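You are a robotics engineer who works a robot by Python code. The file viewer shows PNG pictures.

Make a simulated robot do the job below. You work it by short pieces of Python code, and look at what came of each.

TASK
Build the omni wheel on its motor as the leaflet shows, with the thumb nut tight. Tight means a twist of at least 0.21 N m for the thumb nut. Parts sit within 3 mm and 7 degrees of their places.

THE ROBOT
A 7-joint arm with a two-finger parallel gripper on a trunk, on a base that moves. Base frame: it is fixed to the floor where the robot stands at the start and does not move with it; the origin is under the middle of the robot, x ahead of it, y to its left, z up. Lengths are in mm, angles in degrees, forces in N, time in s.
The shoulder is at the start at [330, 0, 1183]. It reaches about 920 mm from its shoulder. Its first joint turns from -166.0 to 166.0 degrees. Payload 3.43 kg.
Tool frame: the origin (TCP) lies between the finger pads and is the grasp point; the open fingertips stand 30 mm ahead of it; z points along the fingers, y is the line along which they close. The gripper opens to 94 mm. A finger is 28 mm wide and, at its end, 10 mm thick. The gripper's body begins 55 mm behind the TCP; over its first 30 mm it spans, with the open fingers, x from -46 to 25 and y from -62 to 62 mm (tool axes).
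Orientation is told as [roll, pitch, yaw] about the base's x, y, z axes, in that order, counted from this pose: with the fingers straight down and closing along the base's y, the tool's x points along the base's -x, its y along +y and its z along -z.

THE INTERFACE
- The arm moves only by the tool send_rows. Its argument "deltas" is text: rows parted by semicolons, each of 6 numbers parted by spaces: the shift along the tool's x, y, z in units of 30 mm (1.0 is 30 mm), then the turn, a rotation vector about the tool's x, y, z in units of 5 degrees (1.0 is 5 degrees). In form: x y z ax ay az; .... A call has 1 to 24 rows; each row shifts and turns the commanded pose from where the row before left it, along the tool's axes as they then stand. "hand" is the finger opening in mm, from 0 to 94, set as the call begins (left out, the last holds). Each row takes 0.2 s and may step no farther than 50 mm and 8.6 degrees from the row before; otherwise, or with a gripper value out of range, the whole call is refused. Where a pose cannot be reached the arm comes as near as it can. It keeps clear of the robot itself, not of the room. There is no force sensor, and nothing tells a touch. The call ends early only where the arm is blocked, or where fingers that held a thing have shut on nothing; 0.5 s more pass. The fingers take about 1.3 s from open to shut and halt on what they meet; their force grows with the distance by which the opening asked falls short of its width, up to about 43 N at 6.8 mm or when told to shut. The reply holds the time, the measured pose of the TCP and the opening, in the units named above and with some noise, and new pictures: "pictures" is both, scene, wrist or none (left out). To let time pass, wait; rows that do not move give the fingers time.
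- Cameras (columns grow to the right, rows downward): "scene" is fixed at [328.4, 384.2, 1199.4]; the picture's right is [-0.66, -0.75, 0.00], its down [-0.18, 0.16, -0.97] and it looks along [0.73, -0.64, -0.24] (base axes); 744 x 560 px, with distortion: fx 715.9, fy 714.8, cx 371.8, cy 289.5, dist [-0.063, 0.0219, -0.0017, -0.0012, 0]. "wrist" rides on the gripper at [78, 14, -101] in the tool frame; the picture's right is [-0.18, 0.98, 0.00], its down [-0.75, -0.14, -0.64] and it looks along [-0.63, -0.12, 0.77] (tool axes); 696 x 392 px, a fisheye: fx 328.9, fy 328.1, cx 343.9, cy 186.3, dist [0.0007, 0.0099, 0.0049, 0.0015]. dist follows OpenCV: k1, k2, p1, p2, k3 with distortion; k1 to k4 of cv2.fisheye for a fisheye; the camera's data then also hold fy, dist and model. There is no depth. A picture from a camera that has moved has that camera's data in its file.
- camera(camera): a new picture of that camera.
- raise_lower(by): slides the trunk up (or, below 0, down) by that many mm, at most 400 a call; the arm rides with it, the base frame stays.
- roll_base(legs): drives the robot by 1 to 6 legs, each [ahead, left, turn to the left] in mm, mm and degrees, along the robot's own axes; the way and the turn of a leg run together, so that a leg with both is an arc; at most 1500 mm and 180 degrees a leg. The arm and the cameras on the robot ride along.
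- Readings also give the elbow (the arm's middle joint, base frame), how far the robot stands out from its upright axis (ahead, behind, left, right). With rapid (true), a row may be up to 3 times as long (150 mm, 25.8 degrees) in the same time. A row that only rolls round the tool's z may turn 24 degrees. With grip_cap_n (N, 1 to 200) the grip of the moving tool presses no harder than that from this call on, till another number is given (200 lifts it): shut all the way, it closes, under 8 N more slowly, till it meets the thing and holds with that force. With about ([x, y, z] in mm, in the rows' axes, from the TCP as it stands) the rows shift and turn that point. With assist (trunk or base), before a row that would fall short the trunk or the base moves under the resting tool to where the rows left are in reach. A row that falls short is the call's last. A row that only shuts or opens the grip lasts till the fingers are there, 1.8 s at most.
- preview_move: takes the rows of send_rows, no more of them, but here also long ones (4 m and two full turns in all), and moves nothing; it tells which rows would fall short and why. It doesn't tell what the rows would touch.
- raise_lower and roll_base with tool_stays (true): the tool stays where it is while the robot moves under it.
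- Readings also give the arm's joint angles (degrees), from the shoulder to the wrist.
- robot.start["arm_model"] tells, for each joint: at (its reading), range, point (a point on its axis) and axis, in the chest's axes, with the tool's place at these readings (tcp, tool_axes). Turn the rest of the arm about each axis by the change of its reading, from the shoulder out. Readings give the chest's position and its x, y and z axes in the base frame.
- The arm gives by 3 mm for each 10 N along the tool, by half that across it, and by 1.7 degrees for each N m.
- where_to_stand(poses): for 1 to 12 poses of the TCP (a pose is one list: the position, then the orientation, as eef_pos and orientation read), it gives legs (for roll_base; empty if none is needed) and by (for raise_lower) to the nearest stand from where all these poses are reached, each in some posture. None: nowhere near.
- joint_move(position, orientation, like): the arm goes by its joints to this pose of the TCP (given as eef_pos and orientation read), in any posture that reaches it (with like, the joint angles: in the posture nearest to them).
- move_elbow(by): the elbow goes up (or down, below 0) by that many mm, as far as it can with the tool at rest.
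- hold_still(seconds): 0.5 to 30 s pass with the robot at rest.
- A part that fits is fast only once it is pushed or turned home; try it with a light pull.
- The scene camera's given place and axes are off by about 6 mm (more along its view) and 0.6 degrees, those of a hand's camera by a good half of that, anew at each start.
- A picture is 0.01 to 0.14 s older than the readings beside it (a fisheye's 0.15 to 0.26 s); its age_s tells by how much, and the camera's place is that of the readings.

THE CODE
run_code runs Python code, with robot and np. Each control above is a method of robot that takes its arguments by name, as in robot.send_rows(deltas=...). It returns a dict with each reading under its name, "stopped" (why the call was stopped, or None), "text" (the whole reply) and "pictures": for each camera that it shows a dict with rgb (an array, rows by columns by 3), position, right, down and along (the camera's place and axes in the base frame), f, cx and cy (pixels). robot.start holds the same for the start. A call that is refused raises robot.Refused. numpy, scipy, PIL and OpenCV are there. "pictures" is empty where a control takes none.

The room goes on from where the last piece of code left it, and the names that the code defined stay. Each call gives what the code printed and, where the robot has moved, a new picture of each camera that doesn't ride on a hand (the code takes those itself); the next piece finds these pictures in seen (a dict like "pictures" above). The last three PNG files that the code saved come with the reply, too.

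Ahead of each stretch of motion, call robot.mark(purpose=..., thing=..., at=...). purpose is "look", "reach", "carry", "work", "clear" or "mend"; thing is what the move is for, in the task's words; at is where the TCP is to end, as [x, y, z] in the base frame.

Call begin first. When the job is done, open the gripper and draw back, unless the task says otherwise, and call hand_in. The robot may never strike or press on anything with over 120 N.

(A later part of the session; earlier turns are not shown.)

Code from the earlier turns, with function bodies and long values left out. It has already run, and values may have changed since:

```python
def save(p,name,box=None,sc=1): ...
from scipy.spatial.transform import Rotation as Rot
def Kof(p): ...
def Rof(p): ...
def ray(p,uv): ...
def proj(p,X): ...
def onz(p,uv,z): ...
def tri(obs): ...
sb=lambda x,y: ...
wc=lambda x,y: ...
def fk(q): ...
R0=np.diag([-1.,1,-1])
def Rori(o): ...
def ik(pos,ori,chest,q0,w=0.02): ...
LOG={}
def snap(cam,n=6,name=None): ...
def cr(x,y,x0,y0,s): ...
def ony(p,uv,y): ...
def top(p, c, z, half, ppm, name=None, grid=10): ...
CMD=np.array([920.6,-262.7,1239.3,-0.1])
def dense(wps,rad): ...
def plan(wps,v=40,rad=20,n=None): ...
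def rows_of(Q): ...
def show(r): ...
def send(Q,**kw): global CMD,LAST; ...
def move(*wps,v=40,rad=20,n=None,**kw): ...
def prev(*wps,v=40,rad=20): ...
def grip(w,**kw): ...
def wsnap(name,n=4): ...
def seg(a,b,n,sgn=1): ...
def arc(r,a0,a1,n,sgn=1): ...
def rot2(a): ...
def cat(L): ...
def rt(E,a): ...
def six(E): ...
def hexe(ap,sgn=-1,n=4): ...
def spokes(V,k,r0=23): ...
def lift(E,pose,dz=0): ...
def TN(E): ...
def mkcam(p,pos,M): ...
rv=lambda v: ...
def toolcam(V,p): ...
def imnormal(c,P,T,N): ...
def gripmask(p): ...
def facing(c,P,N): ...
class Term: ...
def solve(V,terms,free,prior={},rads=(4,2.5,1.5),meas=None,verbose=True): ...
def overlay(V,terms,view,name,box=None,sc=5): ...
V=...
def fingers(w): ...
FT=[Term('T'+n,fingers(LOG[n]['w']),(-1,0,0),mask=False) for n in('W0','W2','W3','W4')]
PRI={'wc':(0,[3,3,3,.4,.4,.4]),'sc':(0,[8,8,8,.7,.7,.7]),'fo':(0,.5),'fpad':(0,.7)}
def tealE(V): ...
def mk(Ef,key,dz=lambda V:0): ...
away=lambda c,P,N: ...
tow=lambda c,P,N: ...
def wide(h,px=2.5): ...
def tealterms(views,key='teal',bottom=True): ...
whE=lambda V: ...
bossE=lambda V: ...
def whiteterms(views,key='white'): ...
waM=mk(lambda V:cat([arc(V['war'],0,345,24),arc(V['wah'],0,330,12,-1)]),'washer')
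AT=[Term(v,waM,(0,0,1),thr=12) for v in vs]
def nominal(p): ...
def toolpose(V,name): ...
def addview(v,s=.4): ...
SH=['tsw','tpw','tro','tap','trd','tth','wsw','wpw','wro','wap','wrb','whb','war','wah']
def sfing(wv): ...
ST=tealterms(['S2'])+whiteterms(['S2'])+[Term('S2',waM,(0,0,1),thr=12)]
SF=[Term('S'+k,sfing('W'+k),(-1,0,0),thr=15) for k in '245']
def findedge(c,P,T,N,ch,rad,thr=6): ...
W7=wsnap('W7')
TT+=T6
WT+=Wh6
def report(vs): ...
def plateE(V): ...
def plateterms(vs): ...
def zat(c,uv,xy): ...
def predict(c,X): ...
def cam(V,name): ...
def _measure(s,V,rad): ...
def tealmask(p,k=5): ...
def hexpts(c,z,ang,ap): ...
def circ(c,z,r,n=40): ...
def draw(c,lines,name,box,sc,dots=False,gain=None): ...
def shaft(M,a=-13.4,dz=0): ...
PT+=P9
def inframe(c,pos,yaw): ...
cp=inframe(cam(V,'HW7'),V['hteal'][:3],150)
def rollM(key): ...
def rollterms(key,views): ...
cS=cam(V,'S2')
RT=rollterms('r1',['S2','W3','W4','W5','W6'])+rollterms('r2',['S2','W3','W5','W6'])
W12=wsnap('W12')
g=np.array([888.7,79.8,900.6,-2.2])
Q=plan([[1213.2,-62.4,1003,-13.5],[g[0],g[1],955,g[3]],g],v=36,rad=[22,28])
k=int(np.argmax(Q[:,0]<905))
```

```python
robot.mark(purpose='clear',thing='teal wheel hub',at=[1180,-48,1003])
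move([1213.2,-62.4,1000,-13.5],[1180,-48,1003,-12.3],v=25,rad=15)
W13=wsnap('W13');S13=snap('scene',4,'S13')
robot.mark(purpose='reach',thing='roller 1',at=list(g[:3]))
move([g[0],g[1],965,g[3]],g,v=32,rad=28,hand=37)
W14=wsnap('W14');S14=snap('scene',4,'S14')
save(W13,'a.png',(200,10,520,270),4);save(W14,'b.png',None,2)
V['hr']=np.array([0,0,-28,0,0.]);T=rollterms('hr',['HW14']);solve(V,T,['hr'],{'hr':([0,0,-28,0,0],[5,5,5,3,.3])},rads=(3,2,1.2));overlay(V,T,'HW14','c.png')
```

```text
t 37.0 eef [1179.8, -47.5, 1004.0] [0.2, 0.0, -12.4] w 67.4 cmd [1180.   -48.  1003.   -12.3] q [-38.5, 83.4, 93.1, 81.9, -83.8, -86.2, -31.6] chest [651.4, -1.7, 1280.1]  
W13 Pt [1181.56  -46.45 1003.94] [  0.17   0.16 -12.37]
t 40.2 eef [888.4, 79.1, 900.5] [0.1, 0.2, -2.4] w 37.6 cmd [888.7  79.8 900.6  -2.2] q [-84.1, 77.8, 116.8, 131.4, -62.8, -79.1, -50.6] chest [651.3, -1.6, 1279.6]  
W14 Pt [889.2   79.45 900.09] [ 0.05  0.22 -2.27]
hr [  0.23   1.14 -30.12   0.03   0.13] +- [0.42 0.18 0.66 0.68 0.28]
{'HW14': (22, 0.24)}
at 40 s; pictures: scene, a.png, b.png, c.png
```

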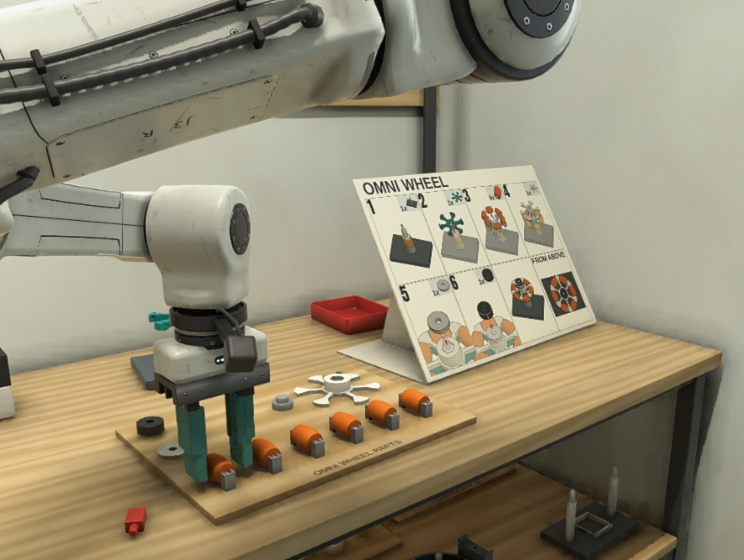

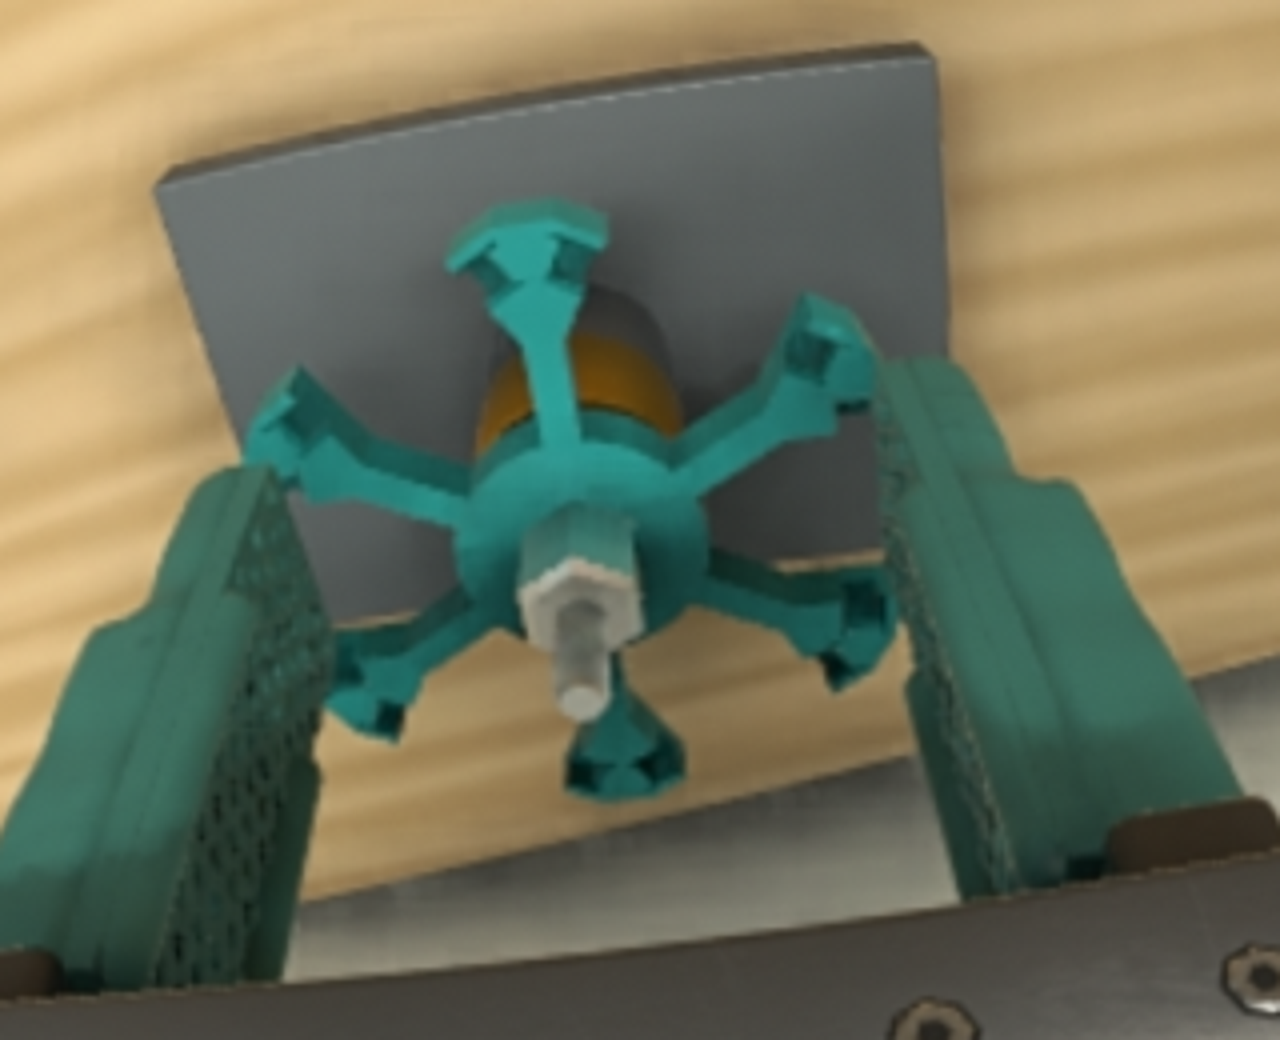

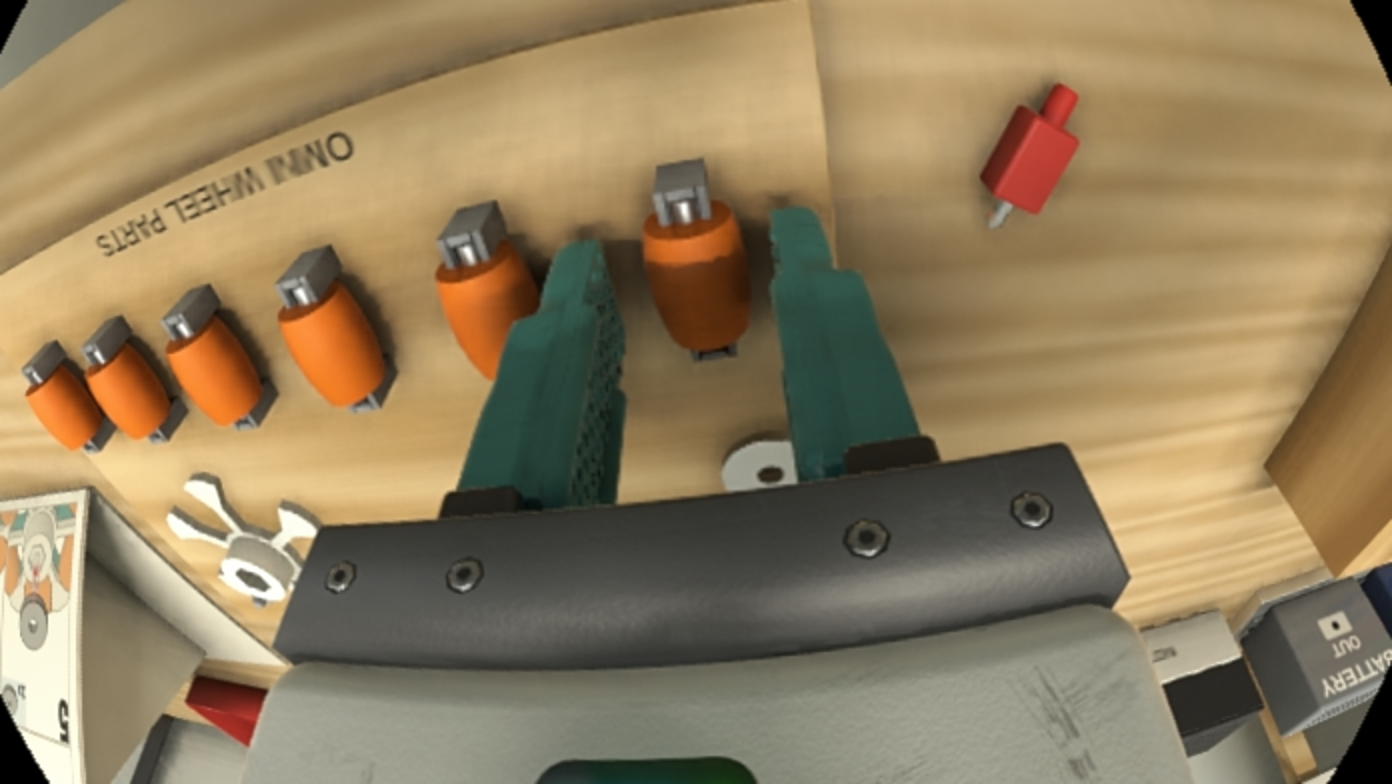

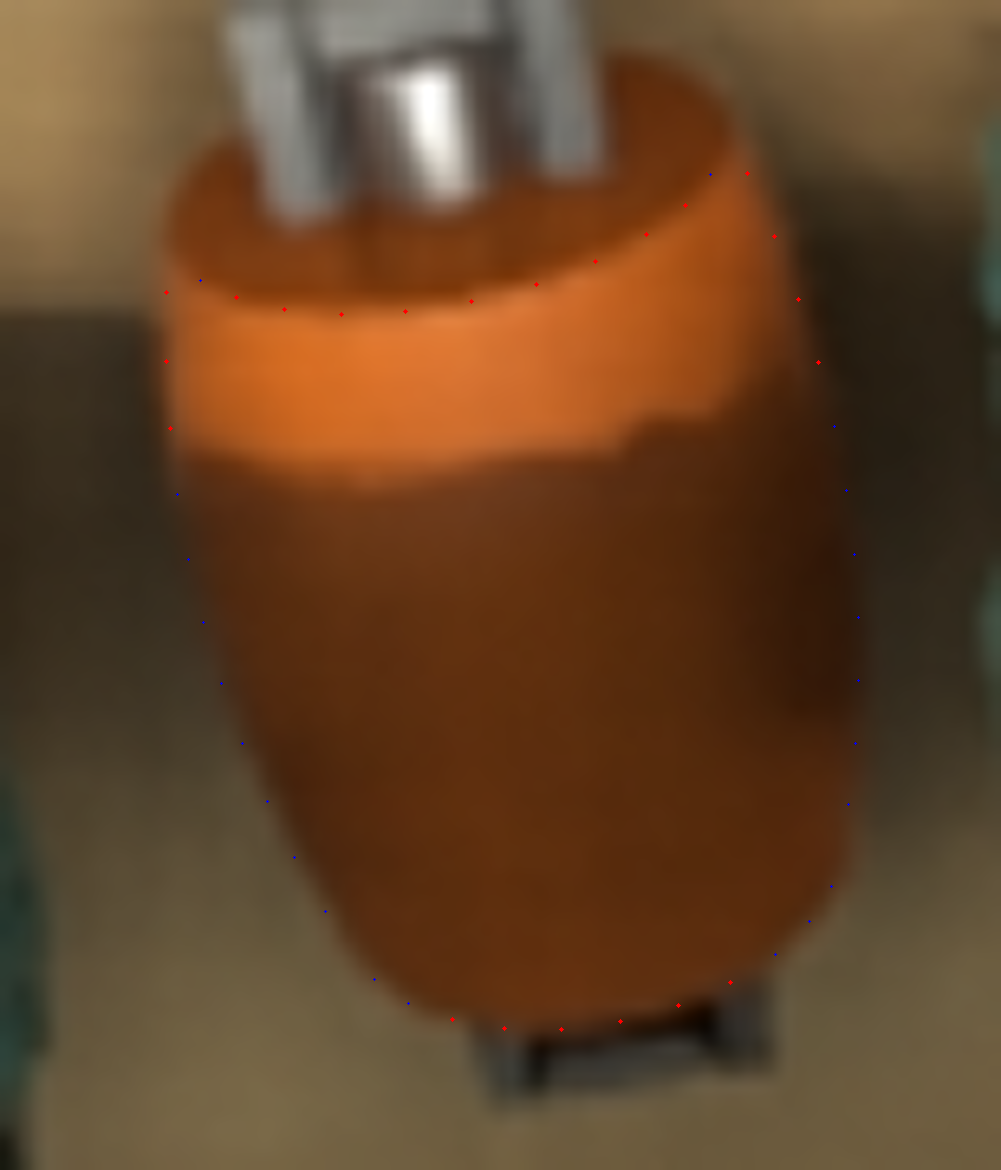

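```python
def rollM(getq,view,full=False):
    def m(V):
        q=getq(V);c=cam(V,view)['position'];C=q[:3];ya=np.radians(q[3]);pi=np.radians(q[4]) if len(q)>4 else 0
        a=np.array([np.cos(ya)*np.cos(pi),np.sin(ya)*np.cos(pi),np.sin(pi)]);L=V['rL'];k=(V['rR']-V['rE'])/L**2
        ca=(c-C)@a;e1=(c-C)-ca*a;D=np.linalg.norm(e1);e1=e1/D;e2=np.cross(a,e1)
        s=np.tile(np.linspace(-12.5,12.5,11),2)[:,None];sg=np.repeat([-1,1],11)[:,None]
        r=V['rR']-k*s*s;dr=-2*k*s;co=np.clip((r+dr*(ca-s))/D,-.99,.99)
        u=co*e1+sg*np.sqrt(1-co*co)*e2;p=C+s*a+r*u;n=u-dr*a;t=np.cross(n,c-p);t/=np.linalg.norm(t,axis=1,keepdims=True)
        th=np.tile(np.linspace(-65,65,11),2);s2=sg;fl=np.ones((22,1))
        if full: th=np.r_[th,np.linspace(105,150,5),-np.linspace(105,150,5)];s2=np.r_[sg,np.full((10,1),np.sign(ca))]
        th=np.radians(th)[:,None];u2=np.cos(th)*e1+np.sin(th)*e2
        return np.r_[p,C+s2*L*a+V['rE']*u2],np.r_[t,np.cross(a,u2)],np.r_[n,s2*a]
    return m
V['row']=np.array([888.97,80.12,872.9,-2.3]);V['sp']=51.8
def rowq(i): return lambda V:np.r_[V['row'][:2]+rot2(V['row'][3])@[0,-i*V['sp']],V['row'][2:]]
RCH=(1,-.5,-.5)
RT=[Term(v,rollM(rowq(i),v),RCH,thr=5) for v,ii in [('S2',range(6)),('W3',[0,1,2]),('W4',[0]),('W5',[0,1]),('W6',[0,1]),('W14',range(6))] for i in ii]
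addview('W14',.6);addview('W13',.6);addview('W12',.6)
solve(V,RT,['row','sp','dW14'],PRI,rads=(3,2))
V['hub']=np.array([1213.7,-61.8,933.5,-13.8])
HB=tealterms(['W12','W13','S13'],'hub');P13=plateterms(['W12','W13'])
solve(V,HB+P13,['hub','dW12','dW13'],PRI,rads=(2.5,1.5))
PT+=P13
FT+=[Term('T'+n,fingers(LOG[n]['w']),(-1,0,0),mask=False,thr=15) for n in ('W14',)]
SF+=[Term('S'+k,sfing('W'+k),(-1,0,0),thr=15) for k in ('13','14')]
vs=['W2','W3','W4','W5','W6','W8','W9','W12','W13','W14']
ALL=FT+TT+WT+AT+ST+SF+RT+HB+PT
import time;t0=time.time()
solve(V,ALL,['sc','wc','fo','fhw','fpad','teal','white','washer','row','sp','rR','rE','rL','hub','plate','pa','pb','pth']+SH+['d'+v for v in vs],PRI,rads=(1.3,));print(time.time()-t0)
report(vs)
P,R_=toolpose(V,'W14');print(R0@R_.T@(V['row'][:3]-P))
overlay(V,RT,'W14','a.png');overlay(V,HB,'W13','b.png')
```

```text
row [889.    80.14 872.89  -1.97] +- [0.03 0.05 0.06 0.04]
sp 51.94 +- 0.04
dW14 [-0.01 -0.56  2.59 -0.11  0.07 -0.1 ] +- [0.11 0.08 0.16 0.04 0.08 0.04]
{'S2': (244, 0.37), 'W3': (72, 0.38), 'W4': (30, 0.16), 'W5': (62, 0.19), 'W6': (67, 0.21), 'W14': (236, 0.24)}
hub [1213.24  -61.53  933.64  -14.25] +- [0.16 0.12 0.1  0.09]
dW12 [-0.24  1.81 -0.31  0.02 -0.01 -0.01] +- [0.15 0.14 0.14 0.07 0.07 0.07]
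dW13 [ 0.06 -0.49 -0.03  0.02 -0.01  0.  ] +- [0.29 0.2  0.32 0.07 0.08 0.08]
{'W12': (144, 0.26), 'W13': (35, 0.27), 'S13': (129, 0.54)}
sc [-6.51  0.27  2.24  0.37 -0.21 -0.49] +- [1.23 1.15 1.09 0.04 0.05 0.07]
wc [ 1.98  0.05 -0.43  0.22 -0.08 -0.12] +- [0.47 0.46 0.55 0.04 0.06 0.05]
fo [0.02 0.15 0.02] +- [0.43 0.43 0.49]
fhw 13.77 +- 0.07
fpad 0.78 +- 0.09
teal [967.94  -8.01 868.6   27.17] +- [0.49 0.49 0.61 0.06]
white [ 992.14 -151.06  863.47   -2.64] +- [0.48 0.48 0.61 0.07]
washer [973.06  86.48 863.51] +- [0.53 0.54 0.63]
row [888.63  80.44 872.7   -1.94] +- [0.53 0.54 0.62 0.07]
sp 51.96 +- 0.08
rR 11.76 +- 0.03
rE 9.76 +- 0.06
rL 15.03 +- 0.03
hub [1213.    -61.91  933.48  -14.27] +- [0.54 0.5  0.6  0.1 ]
plate [1213.7   -62.18  864.48  -13.47] +- [0.57 0.51 0.63 0.11]
pa 54.97 +- 0.19
pb 74.87 +- 0.13
pth 12.85 +- 0.32
tsw 2.88 +- 0.02
tpw 15.64 +- 0.03
tro 54.71 +- 0.08
tap 8.75 +- 0.04
trd 19.94 +- 0.04
tth 9.95 +- 0.06
wsw 2.85 +- 0.03
wpw 15.62 +- 0.04
wro 54.64 +- 0.09
wap 8.7 +- 0.04
wrb 16.92 +- 0.04
whb 13.07 +- 0.05
war 15.66 +- 0.1
wah 4.34 +- 0.14
dW2 [ 0.36  0.54 -0.39 -0.01 -0.05  0.05] +- [0.47 0.48 0.42 0.06 0.07 0.05]
dW3 [-0.22 -0.8   0.43  0.   -0.11 -0.04] +- [0.34 0.37 0.31 0.07 0.06 0.04]
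dW4 [-0.51 -0.21 -0.33 -0.14  0.19 -0.22] +- [0.3  0.3  0.25 0.06 0.07 0.04]
dW5 [ 0.05  0.33 -0.94  0.15 -0.02  0.2 ] +- [0.29 0.29 0.26 0.05 0.06 0.04]
dW6 [ 0.06  0.11  0.09  0.07 -0.01  0.01] +- [0.29 0.28 0.27 0.05 0.06 0.04]
dW8 [ 0.02 -0.01  0.11  0.   -0.01 -0.01] +- [0.35 0.35 0.44 0.07 0.08 0.07]
dW9 [ 0.26 -0.2  -0.36 -0.01 -0.02  0.01] +- [0.37 0.34 0.38 0.08 0.08 0.08]
dW12 [-0.26  1.33 -0.68  0.   -0.02 -0.01] +- [0.33 0.3  0.29 0.07 0.07 0.07]
dW13 [ 0.24 -0.78 -0.34 -0.03  0.02 -0.  ] +- [0.35 0.3  0.32 0.07 0.08 0.07]
dW14 [-0.02 -0.32  2.11 -0.06  0.06 -0.04] +- [0.34 0.34 0.32 0.05 0.08 0.05]
{'TW0': (41, 0.25), 'TW2': (35, 0.13), 'TW3': (43, 0.11), 'TW4': (43, 0.2), 'TW14': (8, 0.33), 'W2': (382, 0.13), 'W3': (498, 0.14), 'W4': (404, 0.13), 'W5': (416, 0.14), 'W6': (371, 0.12), 'S2': (641, 0.17), 'S4': (17, 0.82), 'S5': (15, 0.81), 'S13': (142, 0.33), 'S14': (6, 0.56), 'W14': (232, 0.2), 'W12': (141, 0.23), 'W13': (38, 0.38), 'W8': (35, 0.14), 'W9': (16, 0.23)}
12.501967430114746
W2 cmd [ 0.41  0.59 -0.41] [-0.02 -0.03  0.06] eef [ 0.41  0.59 -0.41] [-0.02 -0.03  0.06] Pt [-0.63 -0.25  0.89] [ 0.03 -0.12  0.02]
W3 cmd [-0.22 -0.77  0.68] [ 0.11 -0.09  0.01] eef [-1.2  -1.7  -0.39] [-0.19 -0.09 -0.11] Pt [-0.03 -0.58  1.68] [-0.17 -0.16 -0.09]
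W4 cmd [-0.37 -0.11 -0.61] [ 0.    0.19 -0.24] eef [-0.37 -0.01  0.39] [ 0.    0.29 -0.14] Pt [-1.9  -1.3   0.99] [-0.14  0.29 -0.26]
W5 cmd [ 0.01  0.78 -0.35] [ 0.18 -0.14  0.28] eef [-0.39 -0.22 -1.75] [ 0.08 -0.04  0.18] Pt [-0.2  -1.07 -0.7 ] [ 0.07 -0.01  0.07]
W6 cmd [0.28 0.46 0.68] [ 0.15 -0.11 -0.04] eef [-0.52 -0.24  0.28] [-0.05  0.09  0.06] Pt [-0.82 -1.2  -0.69] [-0.01 -0.03  0.04]
W8 cmd [0.49 0.51 0.37] [-0.09  0.04 -0.04] eef [-0.21 -0.19 -0.03] [ 0.11 -0.06 -0.04] Pt [-1.97 -1.95  0.68] [ 0.08 -0.05  0.06]
W9 cmd [ 0.37 -0.19  0.24] [-0.06  0.02  0.12] eef [-0.33 -0.59 -0.46] [ 0.04 -0.08 -0.08] Pt [-0.3  -0.45 -0.87] [ 0.05 -0.03 -0.11]
W12 cmd [-0.49  1.31 -0.38] [-0.06 -0.01 -0.  ] eef [-0.89  0.41 -0.88] [ 0.04 -0.01 -0.1 ] Pt [ 0.26  1.69 -0.2 ] [ 0.11 -0.03  0.04]
W13 cmd [ 0.35 -0.49  0.29] [ 0.05  0.05 -0.04] eef [ 0.55 -0.99 -0.71] [-0.15  0.05  0.06] Pt [-1.21 -2.04 -0.66] [-0.11 -0.11  0.03]
W14 cmd [-0.14 -0.65  2.23] [-0.03  0.16 -0.11] eef [0.16 0.05 2.33] [-0.13 -0.04  0.09] Pt [-0.64 -0.3   2.73] [-0.08 -0.06 -0.04]
[  0.1    1.31 -30.13]
at 40 s; pictures: a.png, b.png
```

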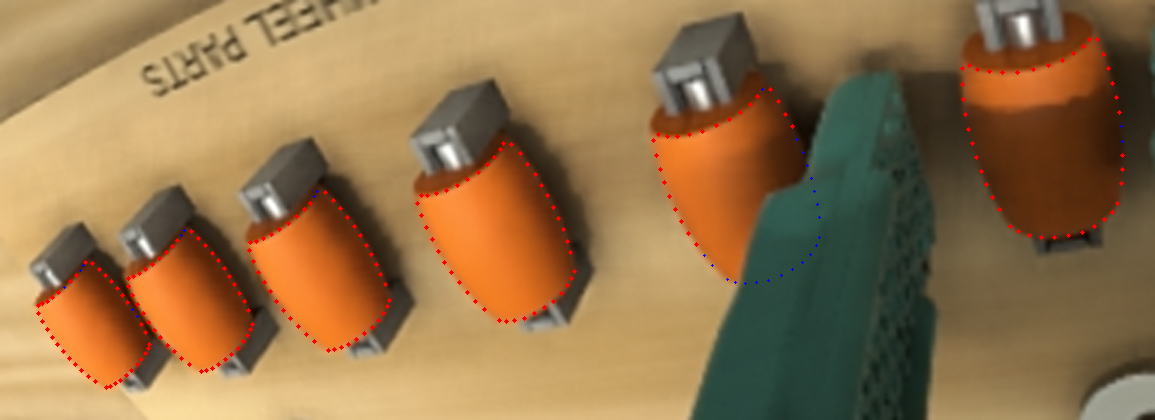

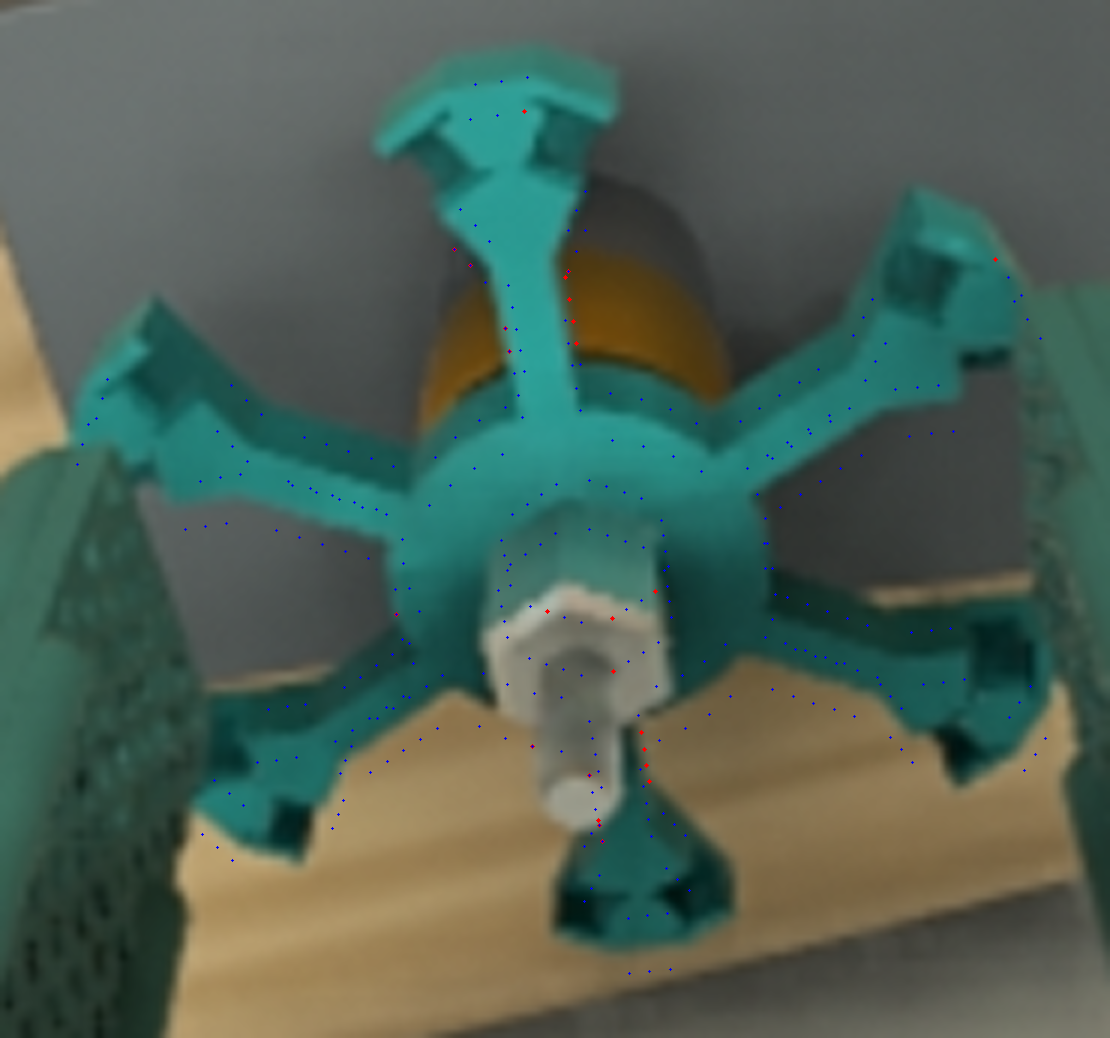

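```python
W15=wsnap('W15');S15=snap('scene',4,'S15');print(W14['age_s'],W15['age_s'],W13['age_s'],W14['sd'],W13['sd'])
addview('W15',.6);R15=[Term('W15',rollM(rowq(i),'W15'),RCH,thr=5) for i in range(6)]
solve(V,R15,['dW15'],PRI,rads=(3,2,1.2));P,R_=toolpose(V,'W15');print(R0@R_.T@(V['row'][:3]-P))
overlay(V,P13+HB,'W13','a.png');overlay(V,HB,'W12','b.png');overlay(V,HB,'S13','c.png')
```

```text
W15 Pt [889.2   79.45 900.09] [ 0.05  0.22 -2.27]
0.202 0.202 0.173 [0. 0. 0.] [0. 0. 0.]
dW15 [-0.02 -0.33  2.11 -0.06  0.06 -0.04] +- [0.1  0.06 0.14 0.04 0.08 0.03]
{'W15': (230, 0.25)}
[  0.11   1.32 -30.13]
at 40 s; pictures: a.png, b.png, c.png
```

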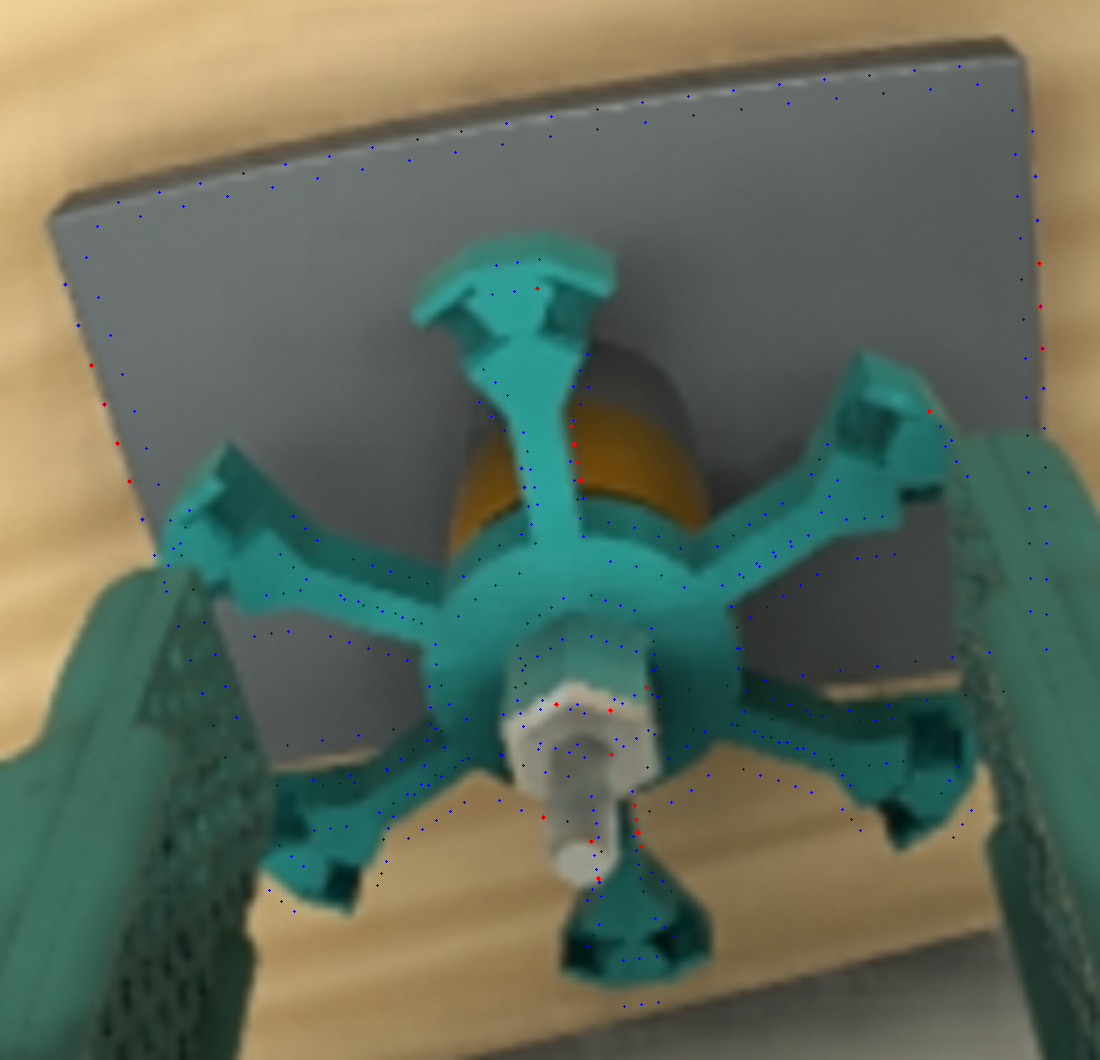

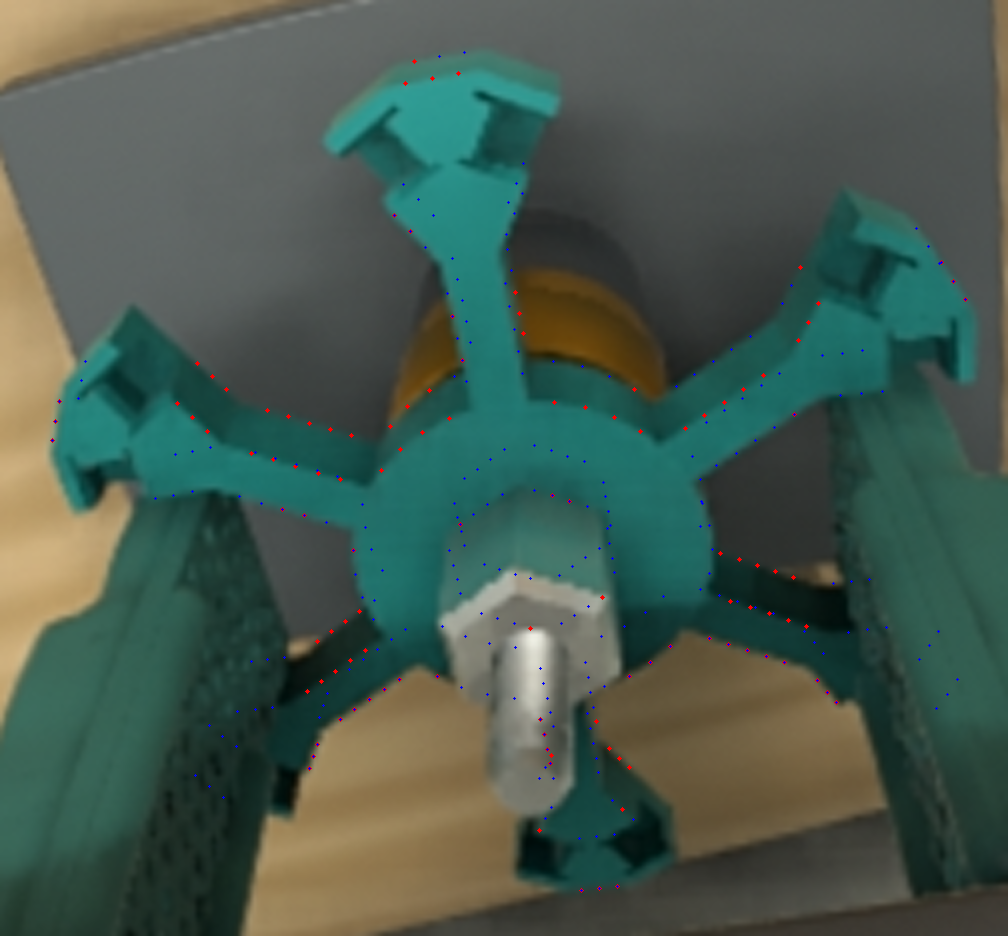

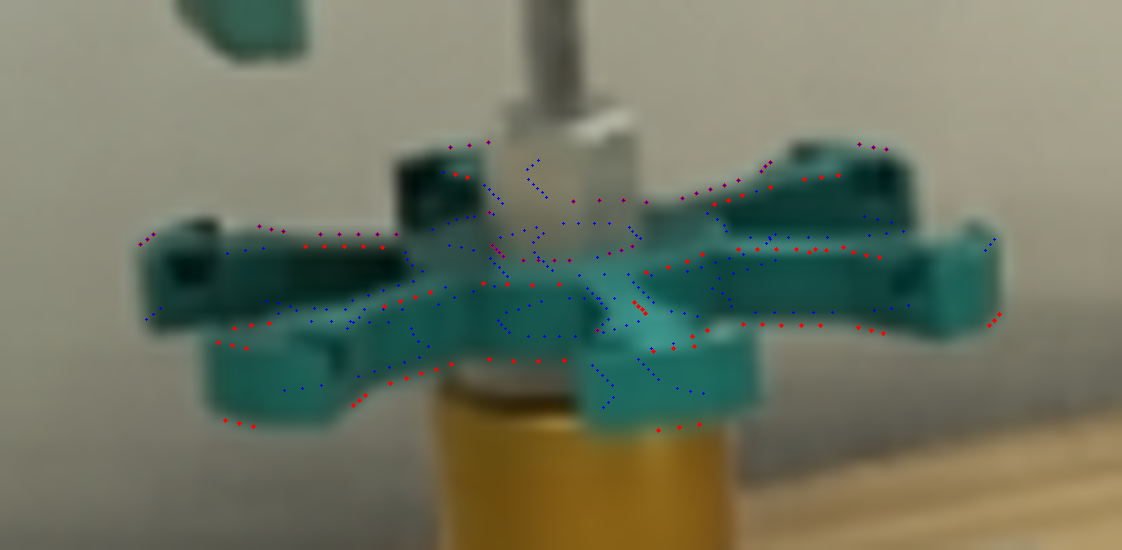

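```python
LAST=robot.hold_still(seconds=0.5);show(LAST)
W15=wsnap('W15');S15=snap('scene',4,'S15');print({k:p['age_s'] for k,p in LOG.items() if k[0]=='W'})
solve(V,R15,['dW15'],PRI,rads=(4,2,1.2));P,R_=toolpose(V,'W15');print(R0@R_.T@(V['row'][:3]-P));report(['W15'])
addview('W7',.6);T7=whiteterms(['W7'])+[Term('W7',rollM(rowq(i),'W7'),RCH,thr=5) for i in range(2)]+[Term('W7',waM,(0,0,1),thr=12)]
solve(V,T7,['dW7'],PRI,rads=(3,2,1.2));report(['W6','W7'])
```

```text
t 40.7 eef [888.5, 79.0, 900.9] [0.1, 0.2, -2.4] w 37.6 cmd [888.7  79.8 900.6  -2.2] q [-84.1, 77.9, 116.8, 131.4, -62.9, -79.2, -50.6] chest [652.1, 0.2, 1279.8]  
W15 Pt [889.25  79.39 900.53] [ 0.07  0.19 -2.26]
{'W0': 0.178, 'W1': 0.172, 'W2': 0.194, 'W3': 0.179, 'W4': 0.193, 'W5': 0.175, 'W6': 0.173, 'W7': 0.199, 'W8': 0.174, 'W9': 0.188, 'W10': 0.172, 'W11': 0.2, 'W12': 0.195, 'W13': 0.173, 'W14': 0.202, 'W15': 0.178}
dW15 [ 0.12 -0.32 -0.1  -0.01  0.04 -0.05] +- [0.1  0.06 0.14 0.04 0.08 0.03]
{'W15': (223, 0.12)}
[ -0.08   1.3  -28.09]
W15 cmd [ 0.03 -0.68  0.19] [ 0.03  0.14 -0.11] eef [ 0.23  0.12 -0.11] [-0.07 -0.06  0.09] Pt [-0.52 -0.27  0.26] [-0.04 -0.05 -0.05]
dW7 [ 0.33  0.08  0.02  0.06  0.01 -0.  ] +- [0.04 0.07 0.05 0.03 0.05 0.02]
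{'W7': (245, 0.11)}
W6 cmd [0.28 0.46 0.68] [ 0.15 -0.11 -0.04] eef [-0.52 -0.24  0.28] [-0.05  0.09  0.06] Pt [-0.82 -1.2  -0.69] [-0.01 -0.03  0.04]
W7 cmd [0.64 0.46 0.68] [ 0.12 -0.05 -0.05] eef [-0.36 -0.24  0.08] [0.02 0.05 0.05] Pt [-0.69 -1.32 -0.83] [-0.02 -0.01  0.03]
at 41 s; pictures: scene
```

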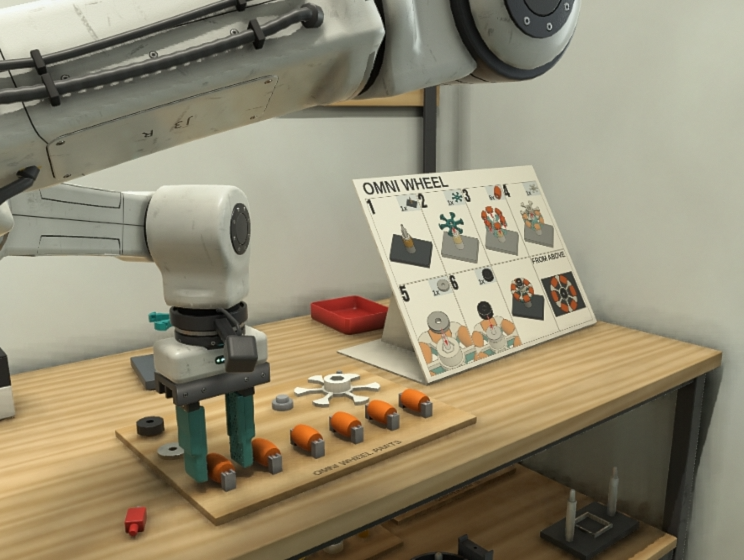

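```python
q=CMD+[0,1.1,0,0]
send(np.array([CMD,q,q,q,q]),hand=0,grip_cap_n=16)
W16=wsnap('W16');save(W16,'a.png',(270,60,430,200),7)
u=lambda v:np.array(v,float)/np.linalg.norm(v[:3])
LAG={'W3':12.8*u([30.6,159.8,-163.9,17.2]),'W4':11.8*u([30.6,159.8,-163.9,17.2]),'W5':10.5*u([0,-1,-63,0]),'W6':3.6*u([0,0,-1,0]),'W8':11.3*u([171.8,-25.4,55,-19.2]),'W9':5*u([0,0,-1,0]),'W13':6.5*u([-33,14.4,3,1.2]),'W14':10.5*u([0,0,-1,0])}
for k in LAG: V['l'+k]=.1;PRI['l'+k]=(.15,.2)
def toolpose(V,name):
    P,R_=nominal(LOG[name]);d=V.get('d'+name,np.zeros(6))
    if name in LAG: l=LAG[name]*V['l'+name];d=d-np.r_[l[:3],0,0,l[3]]
    return P+d[:3],rv(d[3:])@R_
for k in LAG: V['l'+k]=0.
V['lW13']=.5
def tealE2(V): return cat([spokes(V,'t'),six(arc(V['trd'],16,44,4))])
def clear_shaft(c,P,key='hub',top_=37):
    h=V[key][:3];ok=np.ones(len(P),bool)
    for dz in np.arange(0,top_+1,2):
        X=P+(c['position']-P)*((h[2]+dz-P[:,2])/(c['position'][2]-P[:,2]))[:,None]
        ok&=np.linalg.norm(X[:,:2]-h[:2],axis=1)>(11.5 if dz<18 else 5.5)
    return ok
TCH=(-1,.5,.5)
def hubterms(views,key='hub'):
    a=mk(tealE2,key);b=mk(tealE2,key,lambda V:-V['tth']);L=[]
    for v in views:
        L+=[Term(v,a,TCH,lambda c,P,N:away(c,P,N)&clear_shaft(c,P,key)),Term(v,b,TCH,lambda c,P,N:tow(c,P,N)&clear_shaft(c,P,key),w=.6),Term(v,a,(0,.5,.5),lambda c,P,N:wide(9)(c,P,N)&clear_shaft(c,P,key),thr=5)]
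    return L
HB=hubterms(['W12','W13','S13'])
solve(V,HB+P13,['dW13','lW13'],PRI,rads=(3,2,1.5))
RT=[t for t in RT if t.view!='W14']+R15
vs=['W2','W3','W4','W5','W6','W7','W8','W9','W12','W13','W15']
SF=[Term('S'+k,sfing('W'+k),(-1,0,0),thr=15,w=.4) for k in ('2','15')]
ALL=FT+TT+WT+AT+ST+SF+RT+HB+PT+T7
GL=['sc','wc','fo','fhw','fpad','teal','white','washer','row','sp','rR','rE','rL','hub','plate','pa','pb','pth']+SH
solve(V,ALL,GL+['d'+v for v in vs]+['l'+v for v in vs if v in LAG],PRI,rads=(1.3,));report(vs)
P,R_=toolpose(V,'W15');print(R0@R_.T@(V['row'][:3]-P))
```

```text
t 42.8 eef [889.4, 80.2, 901.5] [-0.1, 0.3, -2.2] w 22.9 cmd [888.7  80.9 900.6  -2.2] q [-84.4, 78.0, 116.7, 131.2, -63.1, -79.0, -50.3] chest [652.1, 0.2, 1279.9]  
W16 Pt [888.31  82.18 900.74] [-0.03  0.27 -2.21]
dW13 [ 0.28 -0.02 -0.18 -0.06 -0.17 -0.14] +- [0.49 0.24 0.16 0.06 0.06 0.05]
lW13 0.54 +- 0.09
{'W12': (151, 0.19), 'W13': (214, 0.34), 'S13': (115, 0.55)}
sc [-6.03  1.35  2.92  0.33 -0.13 -0.53] +- [1.27 1.23 1.14 0.04 0.05 0.07]
wc [ 1.56 -0.11  0.14  0.17 -0.07 -0.15] +- [0.47 0.45 0.61 0.04 0.05 0.05]
fo [-0.    0.21  0.01] +- [0.43 0.43 0.49]
fhw 13.7 +- 0.07
fpad 0.56 +- 0.13
teal [968.2   -8.04 868.26  27.15] +- [0.49 0.48 0.72 0.06]
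white [ 992.31 -151.17  863.19   -2.64] +- [0.49 0.48 0.71 0.07]
washer [973.33  86.62 863.14] +- [0.54 0.54 0.74]
row [888.8   80.57 872.41  -1.91] +- [0.52 0.54 0.73 0.07]
sp 52.05 +- 0.09
rR 11.79 +- 0.03
rE 9.84 +- 0.05
rL 15.03 +- 0.03
hub [1213.6   -62.31  932.95  -14.12] +- [0.59 0.5  0.69 0.09]
plate [1213.83  -62.33  863.94  -13.37] +- [0.61 0.51 0.73 0.09]
pa 54.79 +- 0.17
pb 74.91 +- 0.14
pth 13.23 +- 0.27
tsw 2.88 +- 0.02
tpw 15.65 +- 0.03
tro 54.79 +- 0.09
tap 8.78 +- 0.04
trd 19.96 +- 0.04
tth 10.04 +- 0.07
wsw 2.85 +- 0.02
wpw 15.62 +- 0.04
wro 54.66 +- 0.09
wap 8.7 +- 0.04
wrb 16.93 +- 0.04
whb 13.09 +- 0.04
war 15.72 +- 0.09
wah 4.36 +- 0.11
dW2 [ 0.56  0.27 -0.18 -0.02 -0.    0.01] +- [0.5  0.51 0.48 0.06 0.07 0.05]
dW3 [-0.02 -0.2  -0.09  0.   -0.07  0.03] +- [0.34 0.52 0.49 0.07 0.06 0.06]
dW4 [-0.61  0.26 -0.63 -0.07  0.15 -0.14] +- [0.3  0.47 0.47 0.06 0.07 0.06]
dW5 [-0.13  0.12 -0.21  0.12 -0.01  0.16] +- [0.27 0.27 0.66 0.05 0.06 0.04]
dW6 [-0.16 -0.12 -0.01  0.05 -0.01 -0.03] +- [0.26 0.27 0.52 0.05 0.06 0.04]
dW7 [ 0.13 -0.15  0.45  0.04  0.01 -0.04] +- [0.26 0.27 0.29 0.05 0.06 0.04]
dW8 [ 0.04 -0.32  0.2  -0.02  0.01  0.  ] +- [0.53 0.37 0.47 0.07 0.08 0.07]
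dW9 [ 0.18 -0.38 -0.25 -0.02 -0.01  0.02] +- [0.39 0.34 0.53 0.08 0.08 0.08]
dW12 [-0.17  1.06 -0.42  0.02  0.05  0.05] +- [0.37 0.31 0.3  0.06 0.07 0.06]
dW13 [ 0.33 -0.33  0.37 -0.05 -0.1  -0.06] +- [0.51 0.35 0.33 0.06 0.07 0.06]
dW15 [-0.2  -0.13  0.47 -0.05  0.05 -0.05] +- [0.34 0.36 0.33 0.05 0.08 0.05]
lW3 0.11 +- 0.05
lW4 0.11 +- 0.06
lW5 -0.03 +- 0.07
lW6 0.15 +- 0.15
lW8 0.01 +- 0.06
lW9 0.01 +- 0.12
lW13 0.53 +- 0.1
{'TW0': (42, 0.25), 'TW2': (35, 0.18), 'TW3': (43, 0.16), 'TW4': (43, 0.21), 'TW14': (8, 0.31), 'W2': (380, 0.14), 'W3': (497, 0.12), 'W4': (404, 0.15), 'W5': (414, 0.12), 'W6': (371, 0.11), 'S2': (644, 0.17), 'S15': (11, 0.35), 'W15': (223, 0.14), 'W12': (150, 0.24), 'W13': (210, 0.24), 'S13': (113, 0.47), 'W8': (34, 0.15), 'W9': (16, 0.18), 'W7': (245, 0.1)}
W2 cmd [ 0.61  0.32 -0.2 ] [-0.03  0.02  0.02] eef [ 0.61  0.32 -0.2 ] [-0.03  0.02  0.02] Pt [-0.44 -0.52  1.1 ] [ 0.01 -0.06 -0.02]
W3 cmd [-0.22 -1.15  1.16] [ 0.13 -0.05 -0.02] eef [-1.19 -2.07  0.1 ] [-0.17 -0.05 -0.14] Pt [-0.02 -0.96  2.16] [-0.15 -0.12 -0.12]
W4 cmd [-0.64 -0.58  0.05] [ 0.05  0.12 -0.26] eef [-0.64 -0.48  1.05] [ 0.05  0.22 -0.16] Pt [-2.17 -1.77  1.65] [-0.1   0.22 -0.28]
W5 cmd [-0.16  0.56  0.07] [ 0.16 -0.12  0.24] eef [-0.56 -0.44 -1.33] [ 0.06 -0.02  0.14] Pt [-0.37 -1.29 -0.28] [0.05 0.01 0.03]
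W6 cmd [0.06 0.23 1.11] [ 0.13 -0.1  -0.07] eef [-0.74 -0.47  0.71] [-0.07  0.1   0.03] Pt [-1.04 -1.43 -0.26] [-0.03 -0.02  0.  ]
W7 cmd [0.43 0.22 1.11] [ 0.1  -0.04 -0.08] eef [-0.57 -0.48  0.51] [0.   0.06 0.02] Pt [-0.9  -1.55 -0.4 ] [-0.04 -0.   -0.  ]
W8 cmd [0.42 0.21 0.43] [-0.11  0.06 -0.01] eef [-0.28 -0.49  0.03] [ 0.09 -0.04 -0.01] Pt [-2.04 -2.25  0.73] [ 0.06 -0.03  0.09]
W9 cmd [ 0.3  -0.36  0.4 ] [-0.07  0.02  0.13] eef [-0.4  -0.76 -0.3 ] [ 0.03 -0.08 -0.07] Pt [-0.37 -0.62 -0.71] [ 0.04 -0.03 -0.11]
W12 cmd [-0.4   1.05 -0.11] [-0.06  0.06  0.06] eef [-0.8   0.15 -0.61] [ 0.04  0.06 -0.04] Pt [0.35 1.42 0.06] [0.12 0.05 0.11]
W13 cmd [ 3.56 -1.41  0.71] [ 0.07 -0.07 -0.22] eef [ 3.76 -1.91 -0.29] [-0.13 -0.07 -0.12] Pt [ 2.   -2.96 -0.23] [-0.1  -0.23 -0.15]
W15 cmd [-0.29 -0.49  0.75] [-0.01  0.15 -0.11] eef [-0.09  0.31  0.45] [-0.11 -0.05  0.09] Pt [-0.84 -0.08  0.82] [-0.08 -0.04 -0.05]
[  0.41   1.28 -28.94]
at 43 s; pictures: scene, a.png
```

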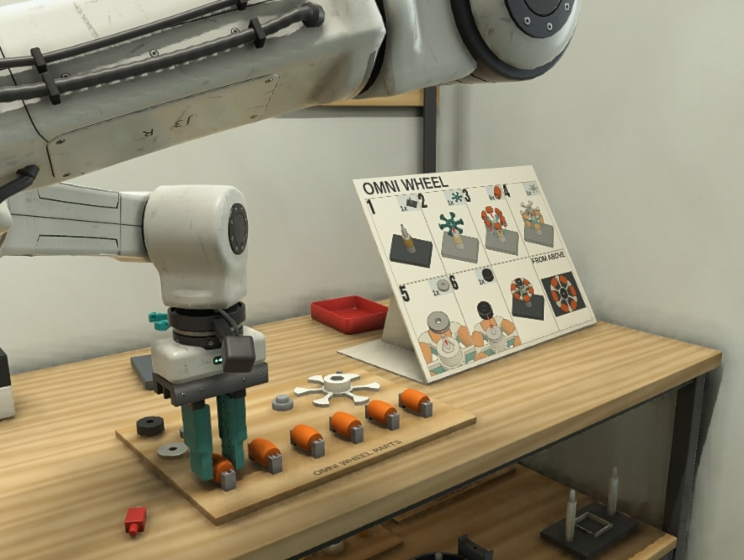

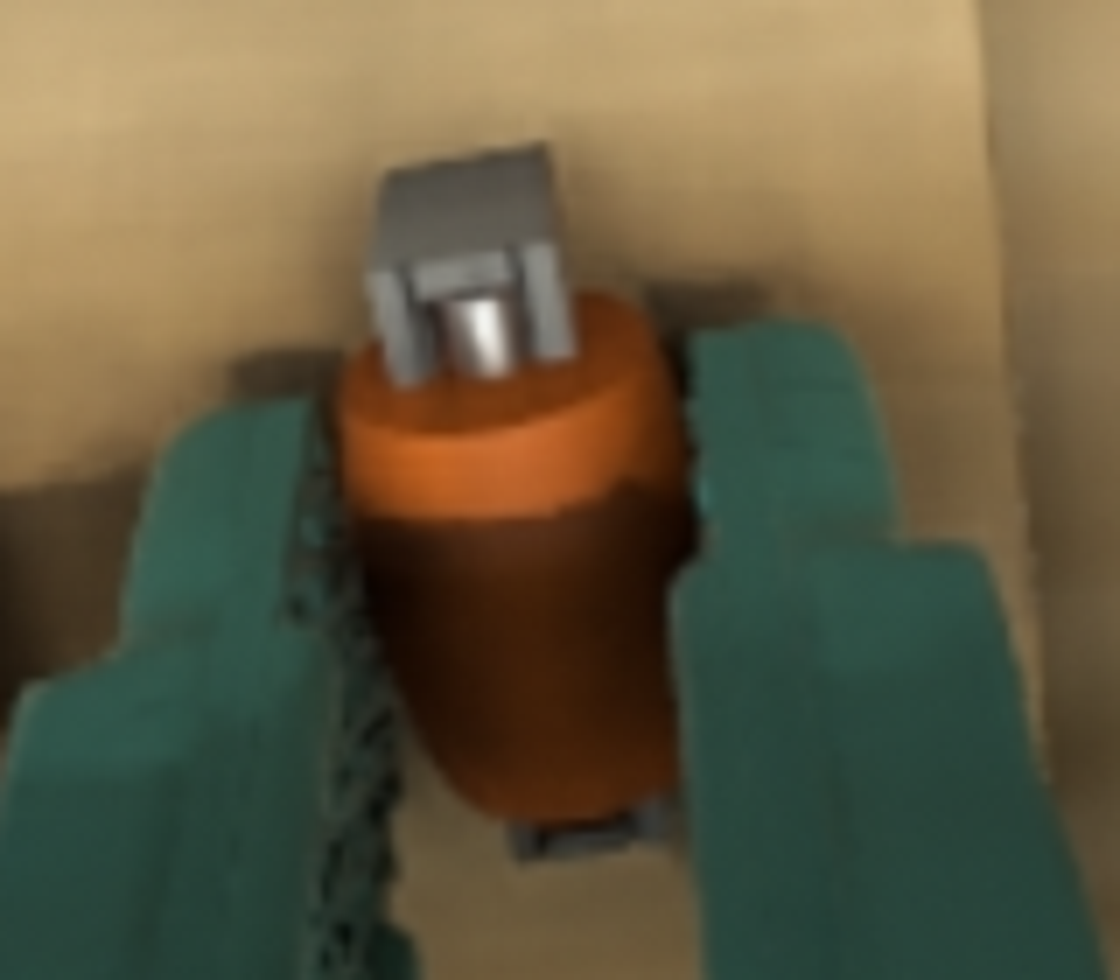

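```python
def plan(wps,v=40,rad=20,n=None,rest=1):
    D=dense([CMD]+list(wps),rad);d=np.diff(D,axis=0)
    s=np.r_[0,np.cumsum(np.maximum(np.linalg.norm(d[:,:3],axis=1)/v,np.abs(d[:,3])/8.2)+1e-9)]
    for m in range(2,80):
        w=np.array([min(1,(i+.7)/3.3,(m-i-.55)/3.6) for i in range(m)])
        if (n and m==n) or (not n and w.sum()>=s[-1]): break
    uu=np.r_[0,np.cumsum(np.r_[w,np.zeros(rest)])]/w.sum()*s[-1]
    return np.array([np.interp(uu,s,D[:,k]) for k in range(4)]).T
cnt=[16]
def both():
    cnt[0]+=1;k=str(cnt[0]);wsnap('W'+k);snap('scene',4,'S'+k);addview('W'+k,.7);return 'W'+k
def inhand(v,X):
    P,R_=toolpose(V,v);return R0@R_.T@(np.array(X)-P)
def rowfit(v,first):
    T=[Term(v,rollM(rowq(i),v),RCH,thr=5) for i in range(first,6)]
    solve(V,T,['d'+v],PRI,rads=(4,2,1.2));return T
addview('W16',.7);rowfit('W16',1);h0=inhand('W16',rowq(0)(V)[:3]);print('in hand',h0)
def pocket(a): return np.r_[V['hub'][:2]+rot2(V['hub'][3]+a)@[44,0],V['hub'][2]]
def pyaw(a): return V['hub'][3]+((a+90+90)%180-90)
def hover(a,h,dz=12.5):
    ya=pyaw(a);return np.r_[pocket(a)[:2]-rot2(ya)@[h[0],0.2],V['hub'][2]+dz-h[2],ya]
t=hover(30,h0);print(t)
wp=[[*CMD[:2],975,CMD[3]],[t[0],t[1],1032,t[3]],t]
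print(plan(wp,36,[30,14]));prev(*wp,v=36,rad=[30,14])
robot.mark(purpose='carry',thing='roller 1',at=[t[0],t[1],964])
move(*wp,v=36,rad=[30,14])
v=both();save(LOG[v],'a.png',(170,0,520,270),4);save(LOG['S'+v[1:]],'b.png',(125,250,240,350),10)
```

```text
dW16 [-0.26  0.28  0.78 -0.02  0.05 -0.15] +- [0.15 0.14 0.24 0.05 0.08 0.04]
{'W16': (195, 0.25)}
in hand [  0.58  -0.56 -29.42]
[1255.57  -49.76  974.86  -74.12]
[[ 888.7    80.9   900.6    -2.2 ]
 [ 888.7    80.9   907.86   -2.2 ]
 [ 888.7    80.9   925.51   -2.2 ]
 [ 889.94   80.46  953.39   -2.44]
 [ 913.3    72.14  975.39   -7.02]
 [ 944.53   61.02  983.67  -13.14]
 [ 976.45   49.65  988.63  -19.4 ]
 [1008.38   38.28  993.59  -25.66]
 [1040.3    26.91  998.55  -31.92]
 [1072.22   15.54 1003.51  -38.18]
 [1104.14    4.17 1008.47  -44.43]
 [1136.07   -7.2  1013.43  -50.69]
 [1167.99  -18.57 1018.39  -56.95]
 [1199.91  -29.94 1023.35  -63.21]
 [1231.84  -41.31 1028.28  -69.46]
 [1255.57  -49.76 1016.25  -74.12]
 [1255.57  -49.76  992.94  -74.12]
 [1255.57  -49.76  979.15  -74.12]
 [1255.57  -49.76  974.86  -74.12]
 [1255.57  -49.76  974.86  -74.12]]
every row is in reach
t 46.8 eef [1256.1, -48.4, 974.6] [0.1, 0.0, -74.2] w 22.9 cmd [1255.57  -49.76  974.86  -74.12] q [-29.0, 80.6, 91.1, 59.6, -82.3, -84.3, 43.1] chest [651.7, -1.0, 1278.8]  
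W17 Pt [1256.67  -48.1   974.29] [  0.11  -0.09 -74.22]
at 47 s; pictures: scene, a.png, b.png
```

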